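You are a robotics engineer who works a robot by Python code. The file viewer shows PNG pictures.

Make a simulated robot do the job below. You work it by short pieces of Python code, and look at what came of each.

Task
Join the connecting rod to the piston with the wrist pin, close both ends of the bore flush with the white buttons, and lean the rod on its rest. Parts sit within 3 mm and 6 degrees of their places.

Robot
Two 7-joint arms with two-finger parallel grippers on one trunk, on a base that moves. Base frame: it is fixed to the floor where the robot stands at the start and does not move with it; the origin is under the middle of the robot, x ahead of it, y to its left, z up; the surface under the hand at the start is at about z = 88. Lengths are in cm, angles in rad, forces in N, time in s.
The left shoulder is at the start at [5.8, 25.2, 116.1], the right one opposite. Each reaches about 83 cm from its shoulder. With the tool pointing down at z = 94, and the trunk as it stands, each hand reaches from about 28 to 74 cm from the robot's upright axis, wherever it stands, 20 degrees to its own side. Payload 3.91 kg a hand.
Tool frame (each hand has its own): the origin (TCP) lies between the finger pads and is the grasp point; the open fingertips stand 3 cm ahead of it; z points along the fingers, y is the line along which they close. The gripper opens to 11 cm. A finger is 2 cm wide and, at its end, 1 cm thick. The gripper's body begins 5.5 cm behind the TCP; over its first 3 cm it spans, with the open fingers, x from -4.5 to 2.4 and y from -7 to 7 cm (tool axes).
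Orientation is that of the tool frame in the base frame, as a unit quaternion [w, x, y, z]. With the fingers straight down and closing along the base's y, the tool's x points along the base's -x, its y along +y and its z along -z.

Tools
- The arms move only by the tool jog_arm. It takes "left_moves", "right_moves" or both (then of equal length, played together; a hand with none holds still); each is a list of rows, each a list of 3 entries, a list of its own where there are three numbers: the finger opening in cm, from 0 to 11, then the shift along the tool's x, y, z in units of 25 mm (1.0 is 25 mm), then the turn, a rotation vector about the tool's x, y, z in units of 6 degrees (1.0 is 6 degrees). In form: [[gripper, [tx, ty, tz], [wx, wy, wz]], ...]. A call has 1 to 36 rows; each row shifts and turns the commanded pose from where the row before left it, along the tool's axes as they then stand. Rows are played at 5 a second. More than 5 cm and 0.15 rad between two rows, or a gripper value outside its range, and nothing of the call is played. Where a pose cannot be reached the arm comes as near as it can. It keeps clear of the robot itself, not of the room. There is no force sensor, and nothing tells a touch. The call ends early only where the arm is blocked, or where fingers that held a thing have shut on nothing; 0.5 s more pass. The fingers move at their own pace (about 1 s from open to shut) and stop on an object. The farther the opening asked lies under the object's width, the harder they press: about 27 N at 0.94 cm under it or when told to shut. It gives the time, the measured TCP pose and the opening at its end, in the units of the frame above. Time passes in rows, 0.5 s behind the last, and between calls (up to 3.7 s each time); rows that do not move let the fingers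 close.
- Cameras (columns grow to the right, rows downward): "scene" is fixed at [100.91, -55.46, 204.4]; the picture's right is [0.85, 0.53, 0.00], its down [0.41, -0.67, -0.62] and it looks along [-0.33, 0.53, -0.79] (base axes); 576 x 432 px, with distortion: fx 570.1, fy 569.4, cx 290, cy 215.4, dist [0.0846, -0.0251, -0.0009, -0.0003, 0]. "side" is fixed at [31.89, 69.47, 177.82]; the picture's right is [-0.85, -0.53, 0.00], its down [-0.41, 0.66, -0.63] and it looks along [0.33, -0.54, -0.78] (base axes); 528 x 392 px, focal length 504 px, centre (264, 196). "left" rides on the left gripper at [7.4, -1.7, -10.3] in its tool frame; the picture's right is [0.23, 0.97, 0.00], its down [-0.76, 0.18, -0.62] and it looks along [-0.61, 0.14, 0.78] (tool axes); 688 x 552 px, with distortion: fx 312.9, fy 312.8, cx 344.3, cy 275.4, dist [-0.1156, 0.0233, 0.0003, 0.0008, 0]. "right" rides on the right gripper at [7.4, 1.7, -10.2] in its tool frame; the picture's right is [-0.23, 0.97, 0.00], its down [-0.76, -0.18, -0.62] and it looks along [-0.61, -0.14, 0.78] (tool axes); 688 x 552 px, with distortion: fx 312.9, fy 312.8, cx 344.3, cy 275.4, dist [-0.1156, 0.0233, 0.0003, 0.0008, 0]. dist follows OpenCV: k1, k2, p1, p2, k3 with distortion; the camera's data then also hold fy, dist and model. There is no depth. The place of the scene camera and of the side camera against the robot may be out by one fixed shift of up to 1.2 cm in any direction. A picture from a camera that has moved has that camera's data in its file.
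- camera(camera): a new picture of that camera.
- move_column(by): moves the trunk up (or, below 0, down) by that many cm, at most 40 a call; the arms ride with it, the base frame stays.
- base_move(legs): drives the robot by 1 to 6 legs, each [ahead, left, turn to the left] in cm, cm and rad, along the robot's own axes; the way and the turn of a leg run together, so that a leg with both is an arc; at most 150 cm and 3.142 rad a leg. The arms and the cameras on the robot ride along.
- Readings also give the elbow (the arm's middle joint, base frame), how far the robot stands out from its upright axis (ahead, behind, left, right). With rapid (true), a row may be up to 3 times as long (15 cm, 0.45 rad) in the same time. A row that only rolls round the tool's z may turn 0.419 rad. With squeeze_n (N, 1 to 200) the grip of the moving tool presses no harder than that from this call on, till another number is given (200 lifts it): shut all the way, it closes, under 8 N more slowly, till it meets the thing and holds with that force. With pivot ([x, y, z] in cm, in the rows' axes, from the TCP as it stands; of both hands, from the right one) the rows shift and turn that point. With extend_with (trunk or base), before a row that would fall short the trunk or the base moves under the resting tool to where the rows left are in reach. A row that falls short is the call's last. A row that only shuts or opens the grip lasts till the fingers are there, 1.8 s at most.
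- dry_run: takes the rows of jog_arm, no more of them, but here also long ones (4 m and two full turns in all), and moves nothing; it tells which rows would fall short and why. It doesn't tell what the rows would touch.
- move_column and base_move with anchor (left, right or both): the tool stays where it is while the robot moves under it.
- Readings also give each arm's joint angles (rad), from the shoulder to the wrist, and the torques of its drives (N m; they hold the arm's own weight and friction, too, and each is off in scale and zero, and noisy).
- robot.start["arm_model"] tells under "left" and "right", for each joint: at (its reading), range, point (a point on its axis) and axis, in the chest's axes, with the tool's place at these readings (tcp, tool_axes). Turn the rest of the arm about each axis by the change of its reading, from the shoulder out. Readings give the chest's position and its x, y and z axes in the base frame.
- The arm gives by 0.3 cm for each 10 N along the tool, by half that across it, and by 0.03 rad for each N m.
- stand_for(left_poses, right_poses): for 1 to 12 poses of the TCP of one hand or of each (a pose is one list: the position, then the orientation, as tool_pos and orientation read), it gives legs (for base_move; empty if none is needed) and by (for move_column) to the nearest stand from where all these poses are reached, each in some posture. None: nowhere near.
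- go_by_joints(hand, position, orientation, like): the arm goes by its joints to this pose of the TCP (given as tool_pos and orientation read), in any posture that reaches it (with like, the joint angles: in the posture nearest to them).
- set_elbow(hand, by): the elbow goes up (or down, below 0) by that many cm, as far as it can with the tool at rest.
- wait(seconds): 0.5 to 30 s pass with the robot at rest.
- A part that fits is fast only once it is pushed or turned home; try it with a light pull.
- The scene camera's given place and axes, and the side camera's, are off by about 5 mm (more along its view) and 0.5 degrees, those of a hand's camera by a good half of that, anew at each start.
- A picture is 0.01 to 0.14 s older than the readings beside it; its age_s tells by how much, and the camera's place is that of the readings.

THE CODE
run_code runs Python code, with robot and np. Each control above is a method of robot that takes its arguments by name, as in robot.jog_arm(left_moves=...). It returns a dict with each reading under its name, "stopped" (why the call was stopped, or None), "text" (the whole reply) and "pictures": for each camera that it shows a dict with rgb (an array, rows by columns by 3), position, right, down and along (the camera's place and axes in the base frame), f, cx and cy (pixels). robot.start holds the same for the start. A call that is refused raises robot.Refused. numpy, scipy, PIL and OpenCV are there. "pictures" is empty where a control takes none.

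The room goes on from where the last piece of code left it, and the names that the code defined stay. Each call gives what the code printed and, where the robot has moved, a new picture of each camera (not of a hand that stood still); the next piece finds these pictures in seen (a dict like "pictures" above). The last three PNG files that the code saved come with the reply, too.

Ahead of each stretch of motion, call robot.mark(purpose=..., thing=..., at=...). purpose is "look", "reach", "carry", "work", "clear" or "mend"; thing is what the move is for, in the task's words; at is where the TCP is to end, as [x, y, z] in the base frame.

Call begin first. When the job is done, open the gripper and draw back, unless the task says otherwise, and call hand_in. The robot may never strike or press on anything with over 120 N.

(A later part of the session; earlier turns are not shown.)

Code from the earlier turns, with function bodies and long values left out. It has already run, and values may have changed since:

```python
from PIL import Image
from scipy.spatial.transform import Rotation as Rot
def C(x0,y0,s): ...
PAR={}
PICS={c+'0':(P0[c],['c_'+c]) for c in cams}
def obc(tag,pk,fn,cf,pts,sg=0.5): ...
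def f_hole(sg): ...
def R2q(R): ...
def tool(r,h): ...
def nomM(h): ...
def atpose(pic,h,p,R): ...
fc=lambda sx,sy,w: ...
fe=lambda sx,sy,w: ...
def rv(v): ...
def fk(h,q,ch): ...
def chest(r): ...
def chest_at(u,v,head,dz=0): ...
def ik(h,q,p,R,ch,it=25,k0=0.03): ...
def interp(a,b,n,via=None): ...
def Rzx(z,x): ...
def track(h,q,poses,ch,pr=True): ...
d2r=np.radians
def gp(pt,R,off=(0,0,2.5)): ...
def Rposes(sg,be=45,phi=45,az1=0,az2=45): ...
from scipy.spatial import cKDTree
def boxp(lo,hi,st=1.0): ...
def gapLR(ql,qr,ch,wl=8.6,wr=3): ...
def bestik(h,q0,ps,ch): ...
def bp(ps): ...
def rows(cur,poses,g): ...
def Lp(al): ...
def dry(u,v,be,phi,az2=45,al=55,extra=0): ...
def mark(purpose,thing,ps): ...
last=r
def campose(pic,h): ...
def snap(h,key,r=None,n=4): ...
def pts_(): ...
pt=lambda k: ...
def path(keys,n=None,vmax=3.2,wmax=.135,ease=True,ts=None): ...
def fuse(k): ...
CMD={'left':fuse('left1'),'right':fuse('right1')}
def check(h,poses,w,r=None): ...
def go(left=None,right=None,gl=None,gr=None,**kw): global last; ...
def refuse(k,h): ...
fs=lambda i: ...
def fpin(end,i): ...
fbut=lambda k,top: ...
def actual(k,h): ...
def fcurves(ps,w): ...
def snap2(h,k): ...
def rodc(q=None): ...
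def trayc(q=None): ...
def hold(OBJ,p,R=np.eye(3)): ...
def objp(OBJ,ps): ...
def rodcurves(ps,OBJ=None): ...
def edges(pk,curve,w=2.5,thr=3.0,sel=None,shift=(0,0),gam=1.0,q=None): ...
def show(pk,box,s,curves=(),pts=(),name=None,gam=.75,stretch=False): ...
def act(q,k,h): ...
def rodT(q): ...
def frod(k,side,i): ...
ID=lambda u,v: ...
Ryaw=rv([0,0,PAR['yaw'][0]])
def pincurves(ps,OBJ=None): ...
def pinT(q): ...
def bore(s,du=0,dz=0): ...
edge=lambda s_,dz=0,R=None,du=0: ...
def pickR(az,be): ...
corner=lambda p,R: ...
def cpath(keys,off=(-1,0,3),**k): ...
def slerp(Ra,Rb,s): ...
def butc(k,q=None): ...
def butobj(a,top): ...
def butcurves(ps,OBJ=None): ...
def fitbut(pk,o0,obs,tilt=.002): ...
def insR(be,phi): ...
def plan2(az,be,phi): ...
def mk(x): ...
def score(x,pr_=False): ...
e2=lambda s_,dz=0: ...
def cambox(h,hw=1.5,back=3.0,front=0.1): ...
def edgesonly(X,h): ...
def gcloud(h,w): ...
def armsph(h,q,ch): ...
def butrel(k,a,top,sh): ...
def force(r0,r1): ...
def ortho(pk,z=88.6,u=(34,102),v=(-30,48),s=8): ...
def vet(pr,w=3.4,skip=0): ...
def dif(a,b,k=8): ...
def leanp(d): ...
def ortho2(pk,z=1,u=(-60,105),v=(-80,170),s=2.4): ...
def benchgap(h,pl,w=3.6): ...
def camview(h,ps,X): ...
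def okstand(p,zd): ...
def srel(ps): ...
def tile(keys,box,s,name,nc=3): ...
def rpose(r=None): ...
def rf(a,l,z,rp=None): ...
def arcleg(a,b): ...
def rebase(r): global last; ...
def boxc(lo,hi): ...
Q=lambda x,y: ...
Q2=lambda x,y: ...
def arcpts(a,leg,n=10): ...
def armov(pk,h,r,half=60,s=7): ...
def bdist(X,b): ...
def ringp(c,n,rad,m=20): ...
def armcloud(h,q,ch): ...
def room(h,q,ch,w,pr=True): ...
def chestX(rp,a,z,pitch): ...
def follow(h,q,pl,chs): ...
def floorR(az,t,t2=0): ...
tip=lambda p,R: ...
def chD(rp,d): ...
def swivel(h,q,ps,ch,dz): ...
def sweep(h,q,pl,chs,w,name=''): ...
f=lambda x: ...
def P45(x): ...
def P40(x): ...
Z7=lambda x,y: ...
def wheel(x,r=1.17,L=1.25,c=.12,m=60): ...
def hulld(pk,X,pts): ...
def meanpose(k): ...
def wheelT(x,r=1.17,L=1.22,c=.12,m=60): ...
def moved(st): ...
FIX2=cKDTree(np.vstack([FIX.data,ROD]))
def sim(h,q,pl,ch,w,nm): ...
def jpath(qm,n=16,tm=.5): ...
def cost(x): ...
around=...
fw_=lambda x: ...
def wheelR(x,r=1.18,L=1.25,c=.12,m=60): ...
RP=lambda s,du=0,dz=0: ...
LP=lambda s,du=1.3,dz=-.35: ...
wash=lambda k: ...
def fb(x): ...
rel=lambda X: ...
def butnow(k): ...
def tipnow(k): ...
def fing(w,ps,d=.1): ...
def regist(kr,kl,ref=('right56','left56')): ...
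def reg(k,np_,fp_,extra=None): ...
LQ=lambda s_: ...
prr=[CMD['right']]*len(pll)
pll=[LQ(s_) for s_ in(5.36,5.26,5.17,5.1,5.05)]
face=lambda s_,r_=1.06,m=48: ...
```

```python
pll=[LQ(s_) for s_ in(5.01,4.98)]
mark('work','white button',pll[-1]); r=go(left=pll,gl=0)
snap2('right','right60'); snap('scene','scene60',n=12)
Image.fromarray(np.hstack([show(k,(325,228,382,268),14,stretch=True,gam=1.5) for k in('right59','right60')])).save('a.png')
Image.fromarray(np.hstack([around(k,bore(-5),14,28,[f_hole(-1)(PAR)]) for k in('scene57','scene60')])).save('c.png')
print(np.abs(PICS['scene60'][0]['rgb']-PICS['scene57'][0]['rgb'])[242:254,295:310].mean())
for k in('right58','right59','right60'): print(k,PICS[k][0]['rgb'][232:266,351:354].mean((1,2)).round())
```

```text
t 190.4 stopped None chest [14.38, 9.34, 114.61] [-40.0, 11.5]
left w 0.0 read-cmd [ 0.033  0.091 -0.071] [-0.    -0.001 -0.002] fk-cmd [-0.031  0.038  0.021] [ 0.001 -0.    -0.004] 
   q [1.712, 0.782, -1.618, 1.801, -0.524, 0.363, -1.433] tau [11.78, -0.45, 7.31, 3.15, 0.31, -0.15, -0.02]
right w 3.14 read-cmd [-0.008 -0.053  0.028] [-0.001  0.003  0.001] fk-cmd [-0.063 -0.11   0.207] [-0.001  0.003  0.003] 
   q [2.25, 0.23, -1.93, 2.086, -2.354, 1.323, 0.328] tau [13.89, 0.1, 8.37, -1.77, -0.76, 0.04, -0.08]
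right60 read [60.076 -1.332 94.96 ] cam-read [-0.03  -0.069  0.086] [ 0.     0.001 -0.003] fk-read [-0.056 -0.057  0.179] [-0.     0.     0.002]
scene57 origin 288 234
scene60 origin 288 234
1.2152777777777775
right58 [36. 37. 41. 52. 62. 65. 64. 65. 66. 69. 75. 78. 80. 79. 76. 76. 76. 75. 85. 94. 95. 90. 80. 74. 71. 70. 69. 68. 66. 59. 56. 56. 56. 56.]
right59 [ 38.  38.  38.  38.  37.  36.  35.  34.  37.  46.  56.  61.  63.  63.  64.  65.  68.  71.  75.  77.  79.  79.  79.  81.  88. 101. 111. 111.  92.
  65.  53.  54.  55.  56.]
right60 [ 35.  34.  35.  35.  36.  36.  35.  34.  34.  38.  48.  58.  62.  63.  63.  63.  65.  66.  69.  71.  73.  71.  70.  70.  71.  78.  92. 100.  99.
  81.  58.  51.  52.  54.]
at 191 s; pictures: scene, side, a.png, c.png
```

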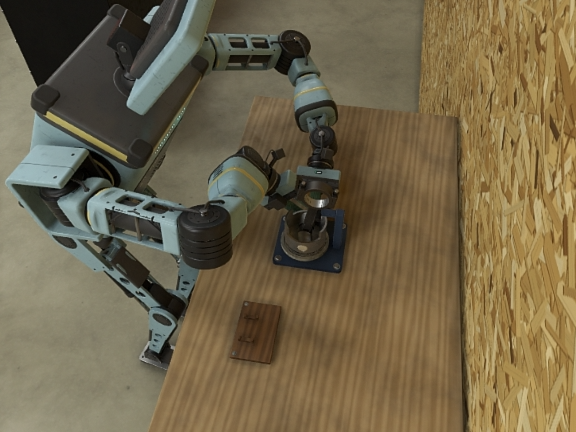

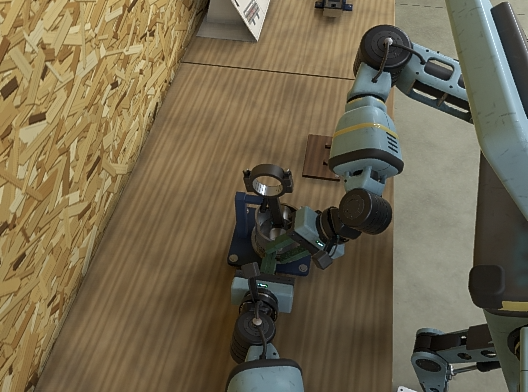

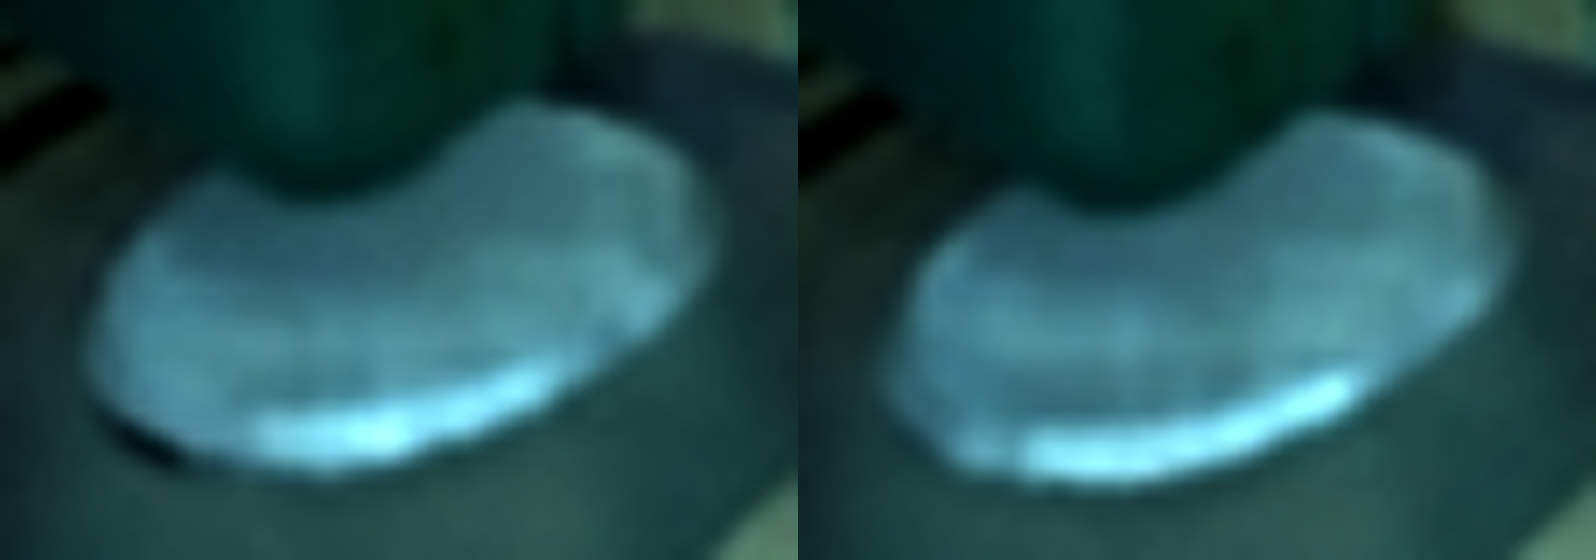

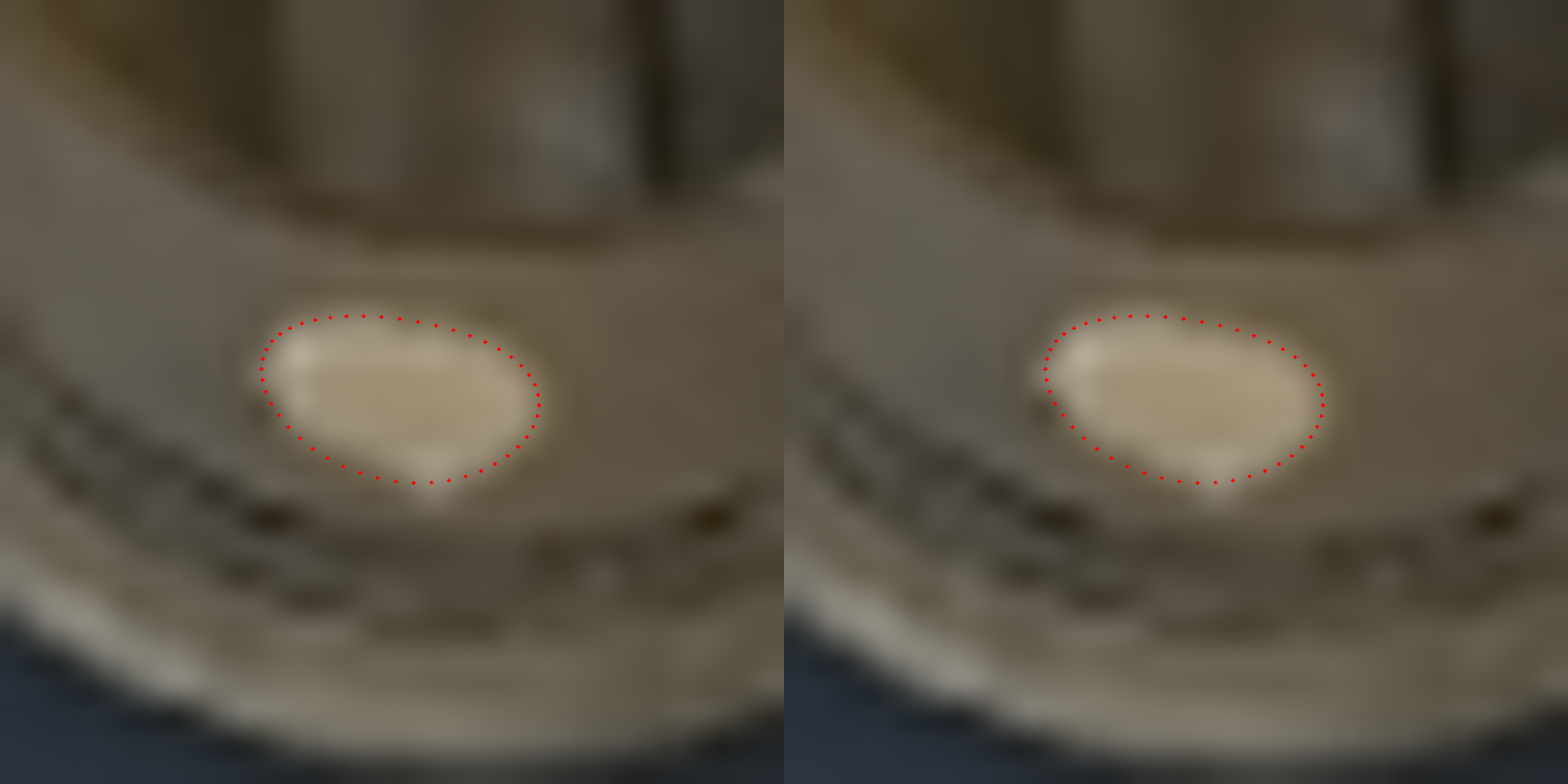

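```python
pll=[LQ(s_) for s_ in(5.05,5.14,5.27,5.45)]
mark('clear','white button',pll[-1]); r=go(left=pll,gl=0)
snap2('right','right61'); snap('scene','scene61',n=12)
Image.fromarray(np.hstack([show(k,(325,222,382,268),14,stretch=True,gam=1.2) for k in('right60','right61')])).save('a.png')
for k in('right60','right61'): print(k,PICS[k][0]['rgb'][232:266,351:354].mean((1,2)).round())
```

```text
t 191.6 stopped None chest [14.4, 9.3, 114.6] [-40.0, 11.5]
left w 0.0 read-cmd [-0.033 -0.07  -0.021] [-0.    -0.001 -0.002] fk-cmd [-0.081 -0.17   0.057] [ 0.    -0.    -0.005] 
   q [1.709, 0.791, -1.614, 1.806, -0.524, 0.368, -1.435] tau [10.88, 1.61, 7.64, 2.69, 0.34, 0.02, -0.1]
right w 3.14 read-cmd [-0.    -0.088  0.028] [-0.001  0.003  0.001] fk-cmd [-0.061 -0.154  0.195] [-0.001  0.003  0.003] 
   q [2.25, 0.23, -1.93, 2.086, -2.354, 1.323, 0.328] tau [14.03, 0.04, 8.47, -1.84, -0.71, 0.04, -0.1]
right61 read [60.083 -1.367 94.96 ] cam-read [-0.037 -0.085  0.083] [ 0.001  0.001 -0.003] fk-read [-0.06  -0.066  0.167] [0.    0.    0.002]
right60 [ 35.  34.  35.  35.  36.  36.  35.  34.  34.  38.  48.  58.  62.  63.  63.  63.  65.  66.  69.  71.  73.  71.  70.  70.  71.  78.  92. 100.  99.
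  81.  58.  51.  52.  54.]
right61 [ 38.  38.  39.  39.  38.  37.  36.  37.  41.  50.  59.  63.  65.  67.  69.  72.  73.  74.  77.  79.  79.  78.  77.  77.  80.  91. 102. 103.  90.
  64.  51.  52.  54.  55.]
at 192 s; pictures: scene, side, a.png
```

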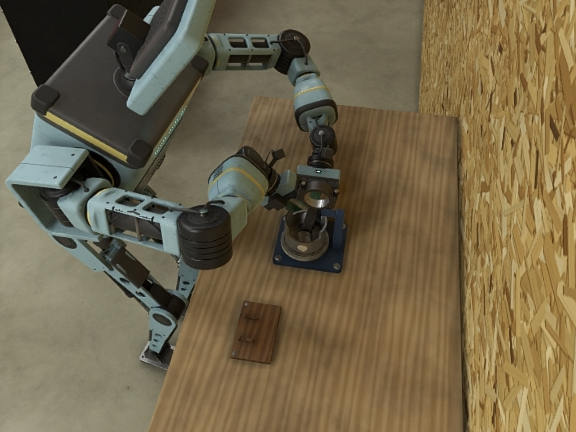

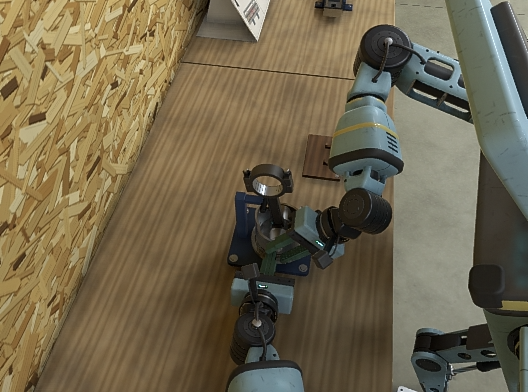

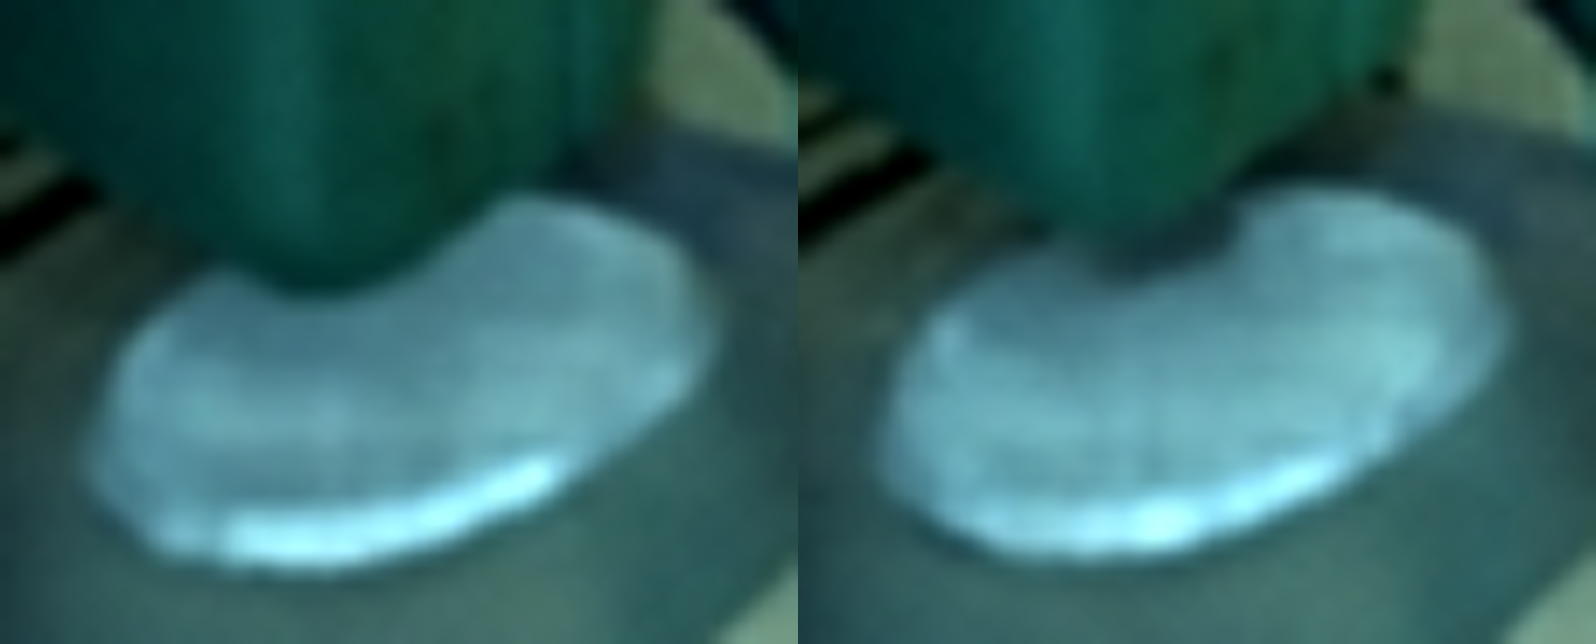

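```python
ch=chest(last); piv=bore(0); axb=Ryaw[:,1]
def rodgrip(th,back=0,dv=0):
    Rr=rv(axb*d2r(th)); R=rv(axb*d2r(th-10))@Ryaw@pickR(0,52); return gp(piv+Rr@Ryaw@[-3.6,dv,14.47],R,(0,0,2.0+back))
R0=CMD['right']; k1=(R0[0]-R0[1][:,2]*2+Ryaw@[0,.7,0],R0[1]); k2=(R0[0]-R0[1][:,2]*7.5+[0,.3,2.5],slerp(R0[1],rodgrip(10)[1],.3))
prr=path([R0,k1,k2,rodgrip(10,4.5)],ts=[0,2,6,15],n=16)
LE=gp([61,15,101],pickR(-88,62),(1,0,3)); pll=path([CMD['left'],LP(9.5,1.6,-.1),LE],ts=[0,3,10],n=10); pll+=[LE]*(len(prr)-len(pll))
ql=sim('left',last['left_joint angles'],pll,ch,0,'L'); qr=sim('right',last['right_joint angles'],prr,ch,4.2,'R')
print([round(cKDTree(fing(3.1,b_)).query(fing(0,a_))[0].min(),2) for a_,b_ in zip(pll[:6],prr[:6])],np.array([gapLR(x,y,ch,0,3.1) for x,y in zip(ql,qr)]).min(0))
print([round(FIX2.query(gcloud('right',4.2 if i>3 else 3.1)@p[1].T+p[0])[0].min(),1) for i,p in enumerate(prr)],max(Rot.from_matrix(b_[1]@a_[1].T).magnitude() for a_,b_ in zip([R0]+prr,prr)))
pw=[rodgrip(10,2),rodgrip(10),rodgrip(5),rodgrip(0)]; sim('right',qr[-1],pw,ch,2.3,'swing')
print(robot.dry_run(right_moves=rows(CMD['right'],prr+pw,4.2))['text'],robot.dry_run(left_moves=rows(CMD['left'],pll,4.2))['text'])
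```

```text
L 16 err 0.000 marg 0.48 zmin 90.0 fix 8.1 [ 1.88  1.28 -1.49  2.03 -0.76  0.76 -1.06] [ 39.  57. 112.]
R 16 err 0.000 marg 0.19 zmin 94.8 fix 2.2 [ 2.36  0.47 -1.5   2.32 -2.12  1.65  1.68] [ 42. -39. 124.]
[np.float64(0.83), np.float64(1.58), np.float64(3.03), np.float64(5.36), np.float64(7.74), np.float64(9.69)] [ 0.85  11.744]
[np.float64(0.6), np.float64(0.9), np.float64(1.1), np.float64(1.9), np.float64(3.5), np.float64(4.0), np.float64(3.9), np.float64(3.3), np.float64(2.6), np.float64(1.9), np.float64(1.5), np.float64(1.8), np.float64(2.0), np.float64(2.2), np.float64(2.4), np.float64(2.5)] 0.1544950232679849
swing 4 err 0.000 marg 0.11 zmin 107.3 fix 5.4 [ 2.32  0.46 -1.67  2.4  -2.44  1.66  1.81] [ 43. -38. 122.]
every row is in reach every row is in reach
at 192 s; pictures: scene, side
```

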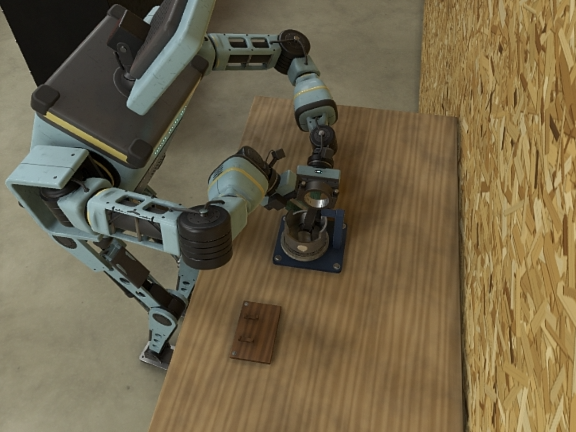

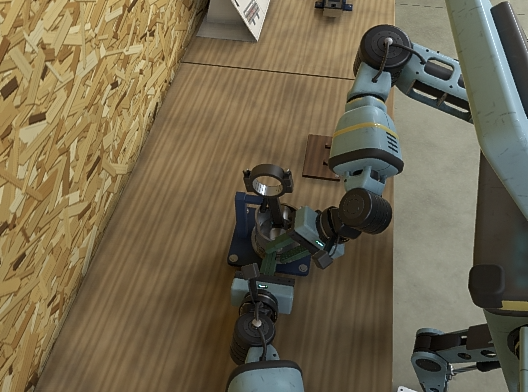

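```python
k3=(rodgrip(10,4.5)[0]+[-1.8,3,-1.5],slerp(R0[1],rodgrip(10)[1],.8))
prr=path([R0,k1,k2,k3,rodgrip(10,4.5)],ts=[0,2,6,12.3,15],n=18); pll=pll[:10]+[LE]*8
mx=max(Rot.from_matrix(b_[1]@a_[1].T).magnitude() for a_,b_ in zip([R0]+prr,prr)); d=[round(float(FIX2.query(gcloud('right',4.2 if i>3 else 3.1)@p[1].T+p[0])[0].min()),1) for i,p in enumerate(prr)]; print(mx,d)
if mx<.15 and min(d[4:])>1.8:
    mark('reach','connecting rod',prr[-1]); r=go(left=pll,right=prr,gl=[0]*5+[4]*13,gr=[3.1]*5+[4.2]*13,squeeze_n=200)
    snap2('right','right62'); snap2('left','left62'); snap('scene','scene62',n=8); snap('side','side62',n=8)
    def rodc(th,dv=0): return [ringp(piv+rv(axb*d2r(th))@Ryaw@[0,dv+s_,14.47],axb,rr_,60) for s_ in(-1.135,1.135) for rr_ in(2.78,3.54)]
    around('right62',[63.5,-7.6,107.5],100,5,rodc(10),name='a.png')
    Image.fromarray(np.hstack([around('left62',bore(5),25,15,c) for c in((),[f_hole(1)(PAR),face(5.05)])])).save('b.png')
```

```text
0.13745084865362964 [0.6, 0.9, 1.1, 1.4, 2.8, 3.6, 4.2, 3.9, 3.4, 3.0, 2.6, 2.4, 2.6, 3.1, 3.2, 2.9, 2.6, 2.5]
t 195.7 stopped None chest [14.35, 9.36, 114.75] [-40.0, 11.5]
left w 4.02 read-cmd [ 0.258 -0.08  -0.025] [-0.003 -0.001 -0.001] fk-cmd [ 0.022 -0.057 -0.097] [-0.001  0.001 -0.003] 
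   q [2.061, 1.274, -1.712, 2.028, -0.681, 0.716, -1.131] tau [8.26, 0.06, 7.28, 0.36, 0.56, -0.35, -0.03]
right w 4.18 read-cmd [ 0.1   -0.204  0.058] [ 0.001  0.002 -0.001] fk-cmd [ 0.036 -0.144 -0.058] [ 0.002  0.004 -0.002] 
   q [2.189, 0.461, -1.351, 2.323, -2.183, 1.777, 1.592] tau [12.47, -1.32, 8.3, -3.15, -0.79, -0.06, -0.08]
right62 read [ 55.929  -7.832 111.97 ] cam-read [-0.199  0.176 -0.008] [ 0.001  0.004 -0.004] fk-read [-0.064  0.06  -0.116] [ 0.001  0.002 -0.001]
left62 read [ 61.149  18.036 101.5  ] cam-read [-0.201 -0.017  0.016] [0.003 0.003 0.001] fk-read [-0.236  0.023 -0.071] [ 0.002  0.002 -0.002]
right62 origin 239 59
left62 origin 319 83
left62 origin 319 83
at 196 s; pictures: scene, right, left, side, a.png, b.png
```

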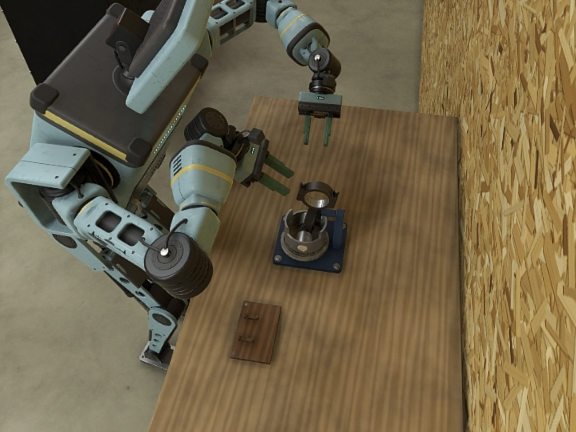

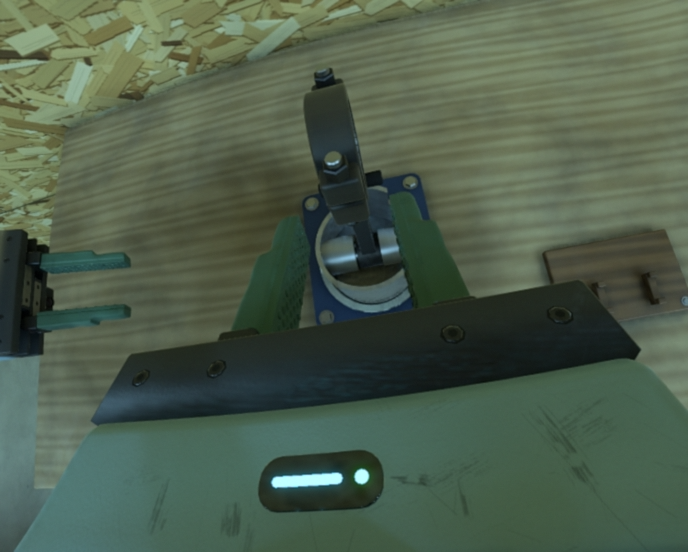

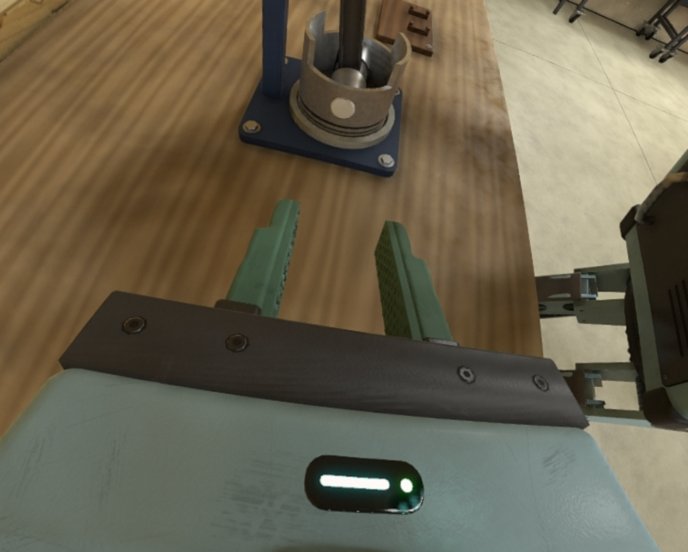

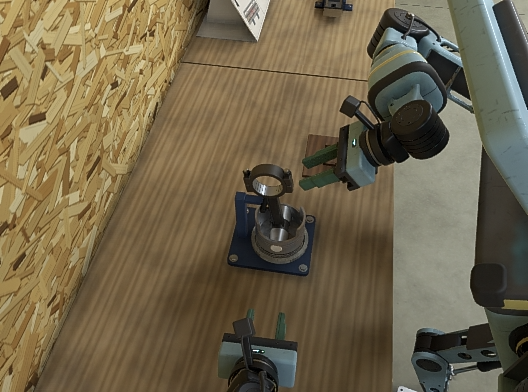

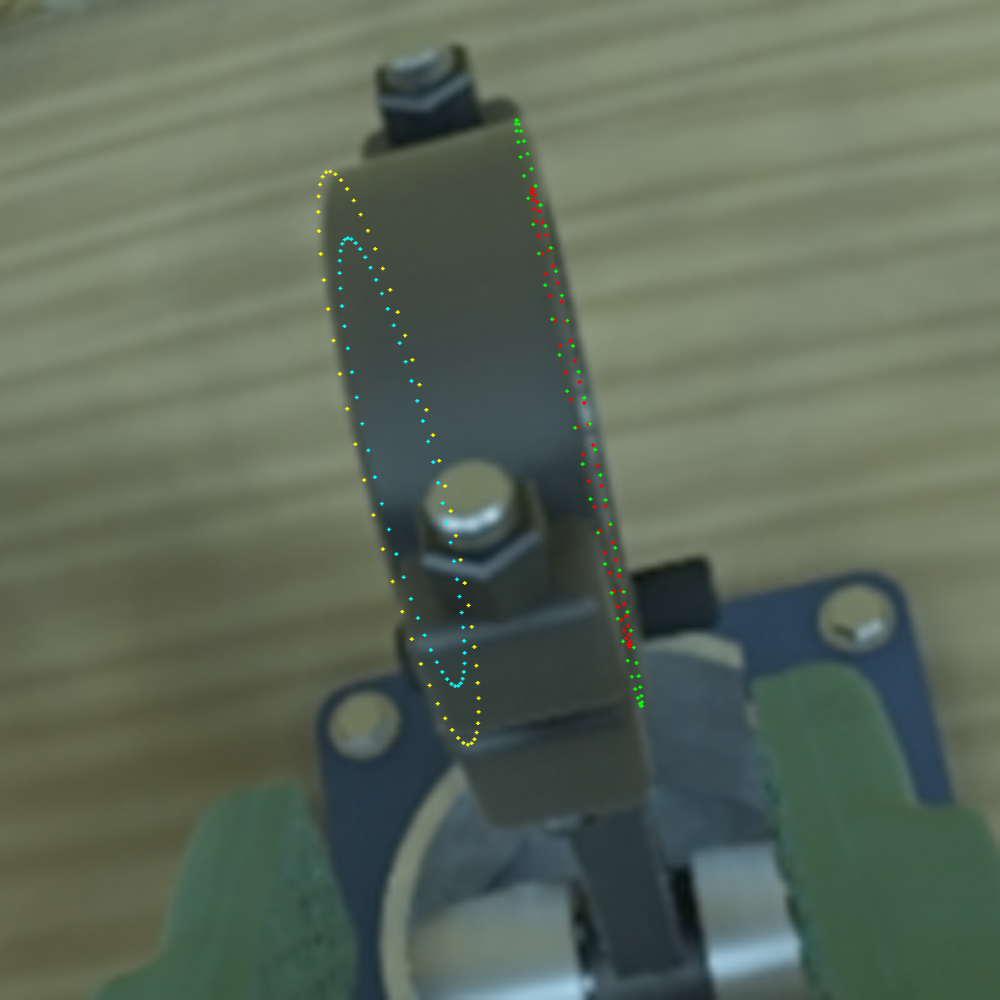

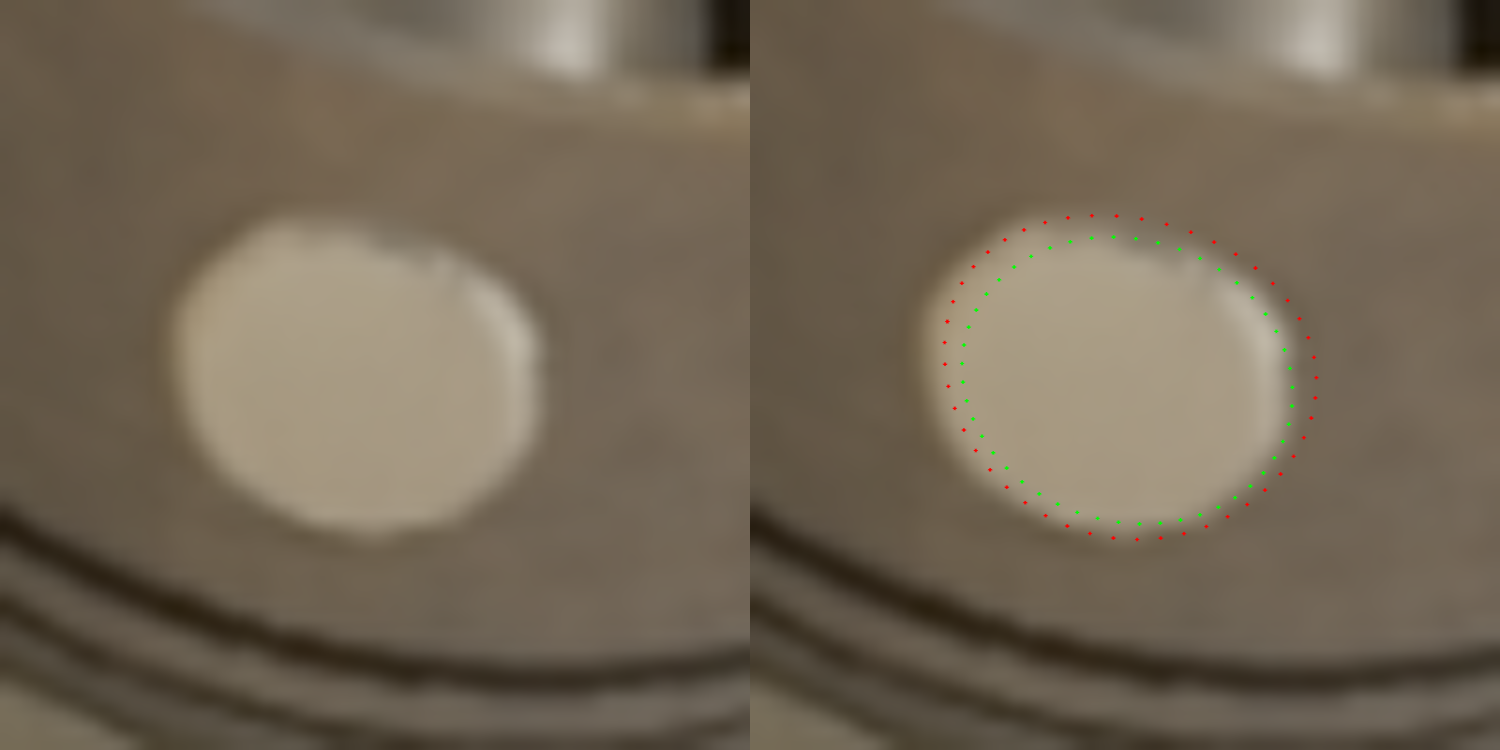

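```python
RG=lambda th,back=0:rodgrip(th,back,.06)
mark('reach','connecting rod',RG(10)); r=go(right=[RG(10,3.2),RG(10,1.2),RG(10),RG(10),RG(10)],gr=[4.2]*4+[0],squeeze_n=8)
if abs(r['right_gripper_width']-2.2)<.25 and not r['stopped']:
    mark('work','connecting rod',RG(9.7)); ths=[8.5,5,1.5,0,0,1.5,4.5,7.3,9,9.7]
    r=go(right=[RG(t) for t in ths],gr=0)
    snap2('right','right63'); snap('scene','scene63',n=8); snap('side','side63',n=8)
    Image.fromarray(np.vstack([np.hstack([show(k,(265,170,355,275),6) for k in('scene62','scene63')]),np.hstack([show(k,(225,160,315,265),6) for k in('side62','side63')])])).save('a.png')
```

```text
t 198.4 stopped None chest [14.41, 9.39, 114.47] [-40.0, 11.5]
left w 4.02 read-cmd [ 0.254 -0.089 -0.015] [-0.003 -0.001 -0.001] fk-cmd [0.056 0.001 0.002] [-0.001 -0.002 -0.001] 
   q [2.072, 1.278, -1.707, 2.032, -0.684, 0.719, -1.121] tau [8.22, 0.3, 7.18, 0.19, 0.55, -0.34, -0.04]
right w 2.4 read-cmd [-0.099 -0.175  0.008] [-0.001  0.003 -0.003] fk-cmd [-0.089 -0.08   0.086] [ 0.001  0.004 -0.003] 
   q [2.161, 0.464, -1.429, 2.239, -2.272, 1.681, 1.55] tau [13.18, -0.49, 8.48, -2.31, -0.87, -0.07, -0.11]
t 200.7 stopped None chest [14.4, 9.38, 114.47] [-40.0, 11.5]
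left w 4.02 read-cmd [ 0.251 -0.099 -0.025] [-0.003 -0.001 -0.001] fk-cmd [ 0.046 -0.011  0.007] [-0.001 -0.002 -0.001] 
   q [2.072, 1.278, -1.707, 2.032, -0.684, 0.719, -1.121] tau [8.35, 0.21, 7.3, 0.33, 0.55, -0.33, -0.05]
right w 2.4 read-cmd [-0.02  -0.161  0.012] [ 0.     0.001 -0.003] fk-cmd [-0.024 -0.099  0.075] [ 0.001  0.    -0.002] 
   q [2.149, 0.464, -1.422, 2.244, -2.288, 1.688, 1.546] tau [13.43, -0.32, 8.66, -3.06, -1.12, -0.39, -0.12]
right63 read [ 59.27   -7.704 109.14 ] cam-read [-0.093  0.157 -0.121] [ 0.002  0.003 -0.001] fk-read [-0.004  0.063  0.063] [ 0.001 -0.001  0.001]
at 201 s; pictures: scene, right, side, a.png
```

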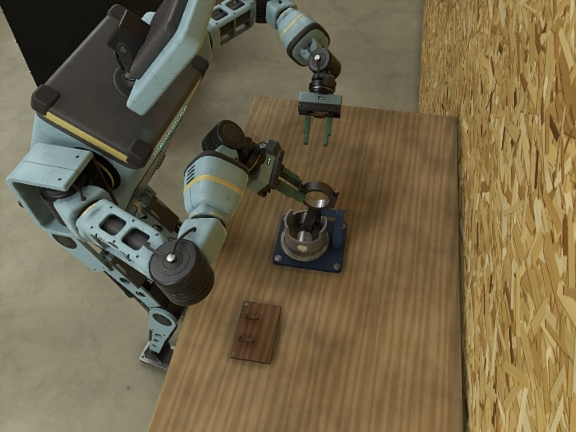

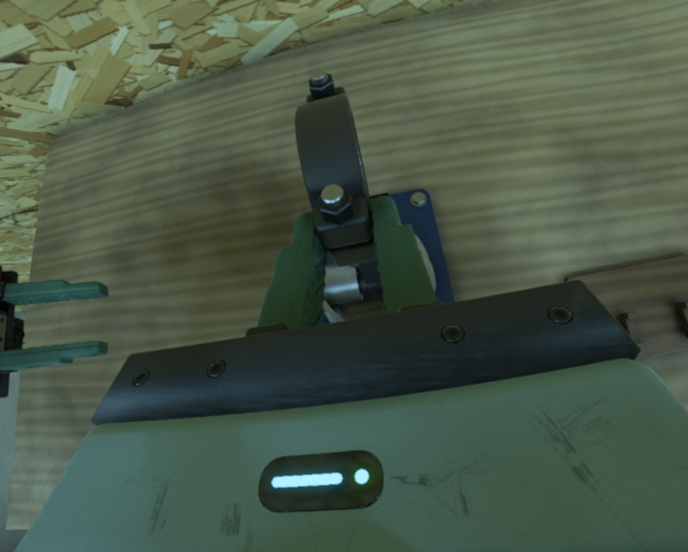

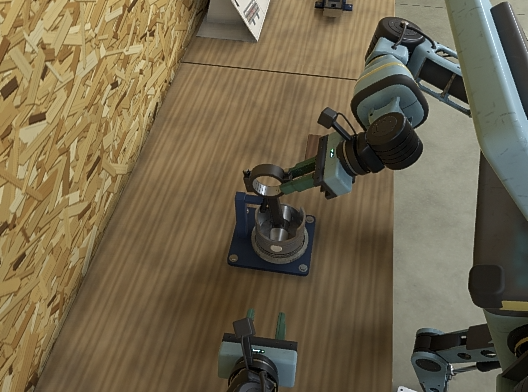

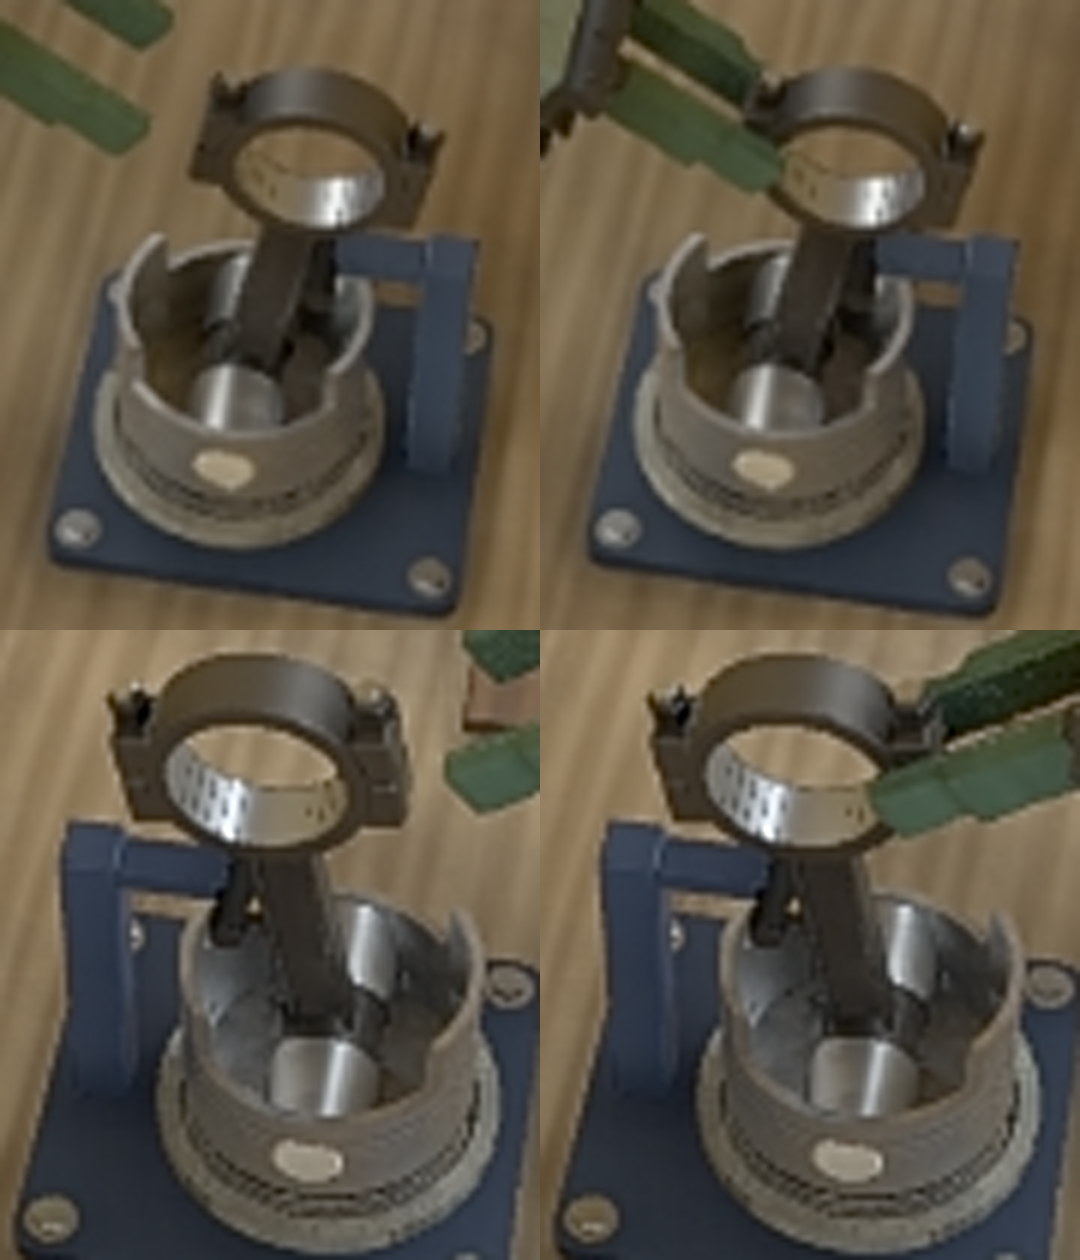

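```python
R0=CMD['right']; RE=corner(np.array([52.,-21,108]),pickR(35,42))
prr=path([R0,RG(9.7,4.8),RE],ts=[0,3,10],n=11); sim('right',last['right_joint angles'],prr,chest(last),4.2,'out')
d=[round(float(FIX2.query(gcloud('right',4.2)@p[1].T+p[0])[0].min()),1) for p in prr]; print(d,[np.round(p[0],1) for p in prr[:5]])
t=robot.dry_run(right_moves=rows(R0,prr,4.2))['text']; print(t)
if t.startswith('every') and min(d[3:])>1.5:
    mark('clear','connecting rod',RE); r=go(right=[R0]+prr,gr=4.2,squeeze_n=200)
    snap2('right','right64'); snap2('left','left64'); snap('scene','scene64',n=8); snap('side','side64',n=8)
    Image.fromarray(np.vstack([np.hstack([show(k,(265,170,355,275),6) for k in('scene62','scene64')]),np.hstack([show(k,(225,160,315,265),6) for k in('side62','side64')])])).save('a.png')
    Image.fromarray(np.hstack([around('right64',bore(-5),25,15),around('left64',bore(5),25,15)])).save('b.png')
```

```text
out 11 err 0.000 marg 0.04 zmin 107.1 fix 6.3 [ 2.17  1.22 -1.26  2.4  -1.55  1.17  0.51] [ 24. -54. 116.]
[0.7, 0.8, 2.2, 3.1, 4.0, 5.0, 5.9, 7.3, 9.3, 11.3, 12.4] [array([ 58.7,  -7.5, 109.7]), array([ 57.5,  -7.5, 110.8]), array([ 56.2,  -7.6, 111.8]), array([ 55.1,  -7.6, 112.1]), array([ 54.2,  -8.4, 112.1])]
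every row is in reach
t 203.8 stopped None chest [14.48, 9.41, 114.39] [-40.0, 11.5]
left w 4.02 read-cmd [ 0.232 -0.091 -0.015] [-0.003 -0.001 -0.001] fk-cmd [ 0.11  -0.033 -0.002] [-0.002 -0.002 -0.001] 
   q [2.075, 1.278, -1.707, 2.033, -0.684, 0.719, -1.119] tau [8.15, -0.13, 7.24, 0.22, 0.5, -0.37, -0.03]
right w 4.2 read-cmd [ 0.139 -0.292  0.191] [ 0.005 -0.004  0.   ] fk-cmd [ 0.152 -0.255  0.117] [ 0.004 -0.003 -0.001] 
   q [2.037, 1.21, -1.105, 2.396, -1.562, 1.222, 0.496] tau [8.68, -1.31, 7.16, -3.11, -0.49, -0.61, -0.06]
right64 read [ 51.103 -22.017 111.09 ] cam-read [-0.105  0.136  0.06 ] [-0.     0.003 -0.   ] fk-read [ 0.013  0.037 -0.074] [-0.001  0.001 -0.001]
left64 read [ 61.123  18.025 101.51 ] cam-read [-0.21  -0.014  0.006] [0.003 0.003 0.001] fk-read [-0.122  0.058  0.013] [ 0.001 -0.001 -0.   ]
right64 origin 310 118
left64 origin 319 83
at 204 s; pictures: scene, right, side, a.png, b.png
```

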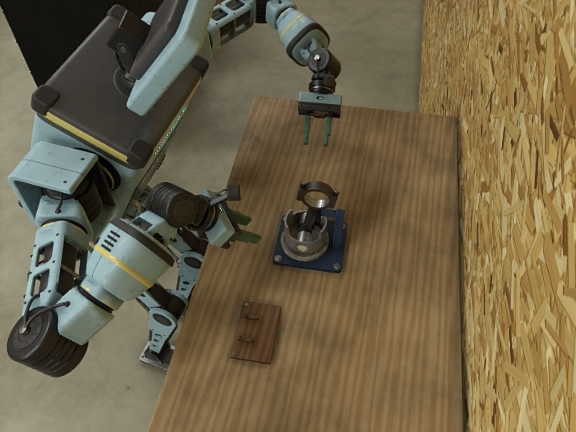

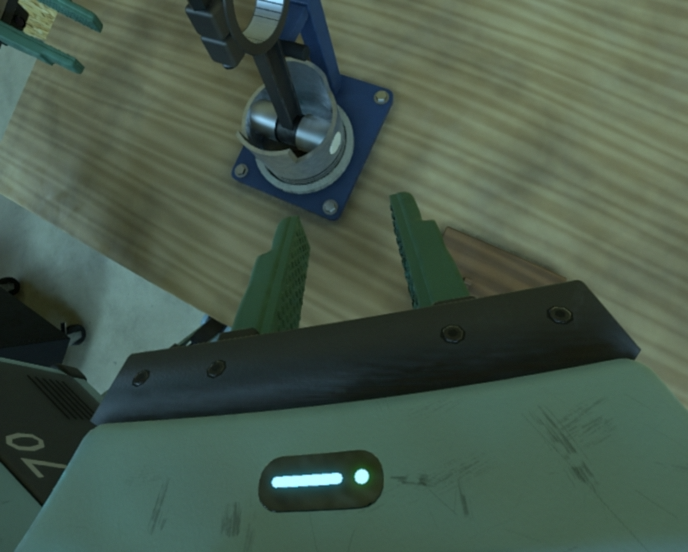

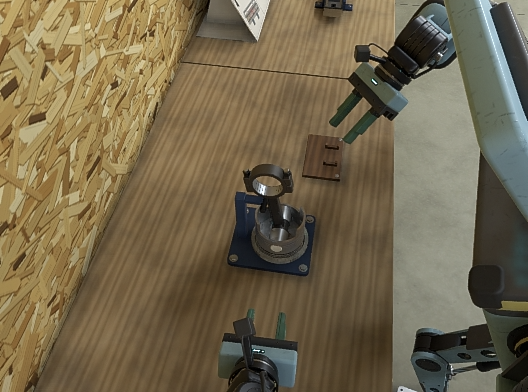

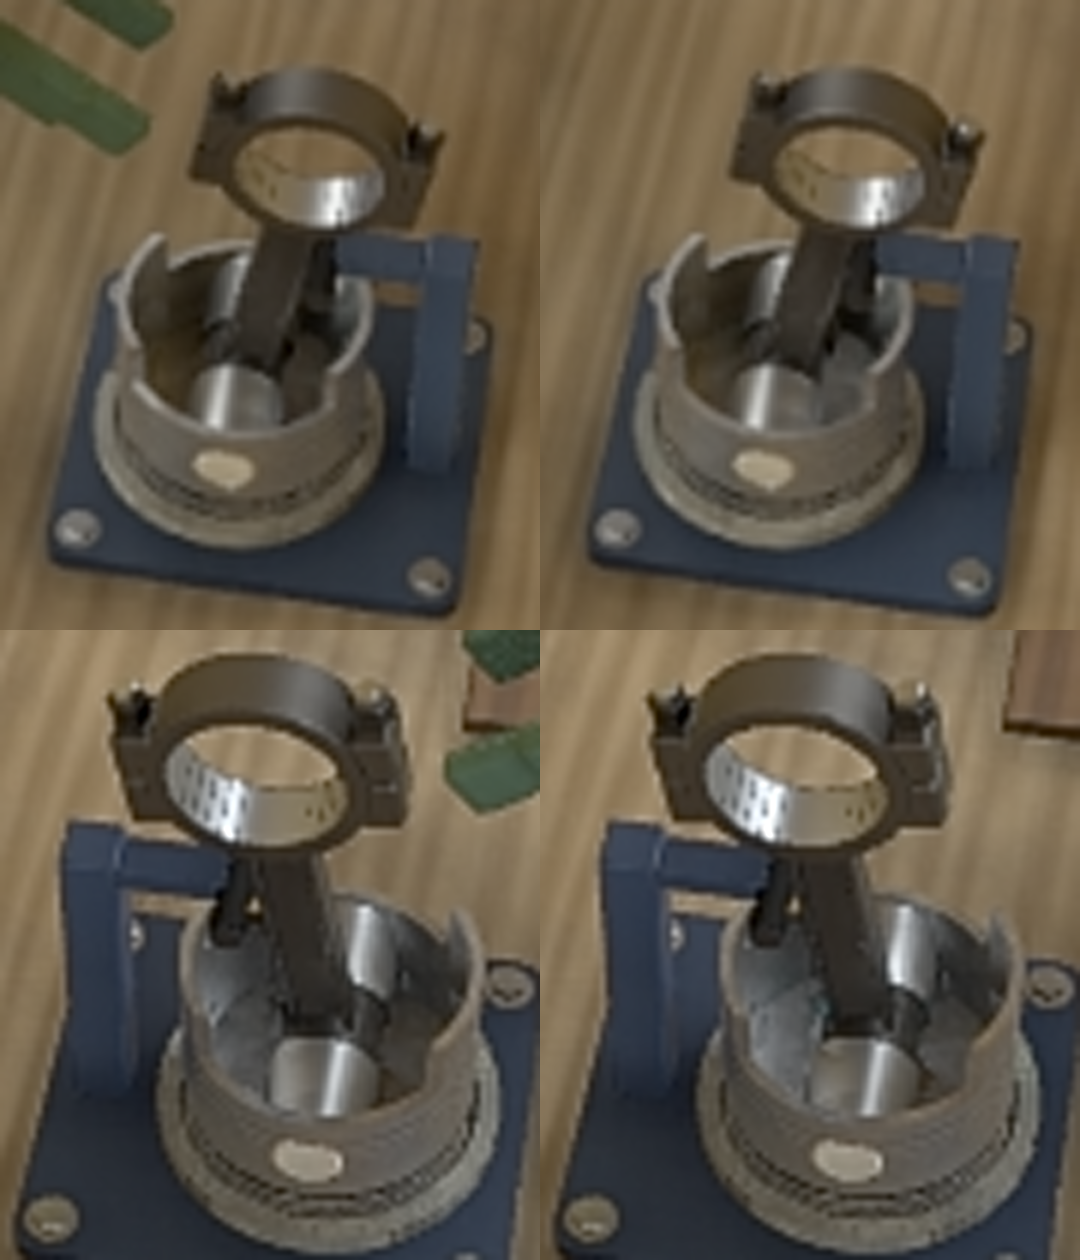

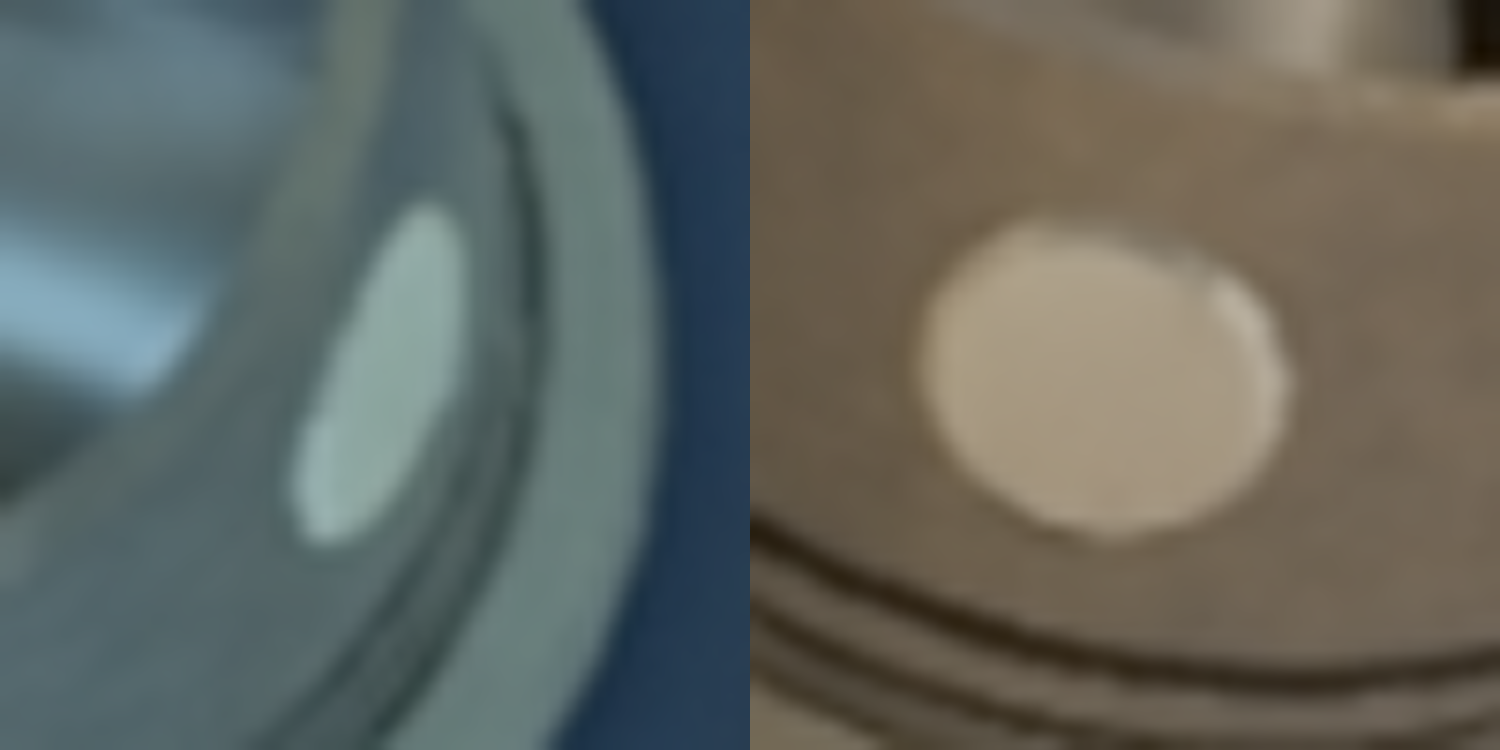

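Request:
hand_in()

```text
Handed in.
```

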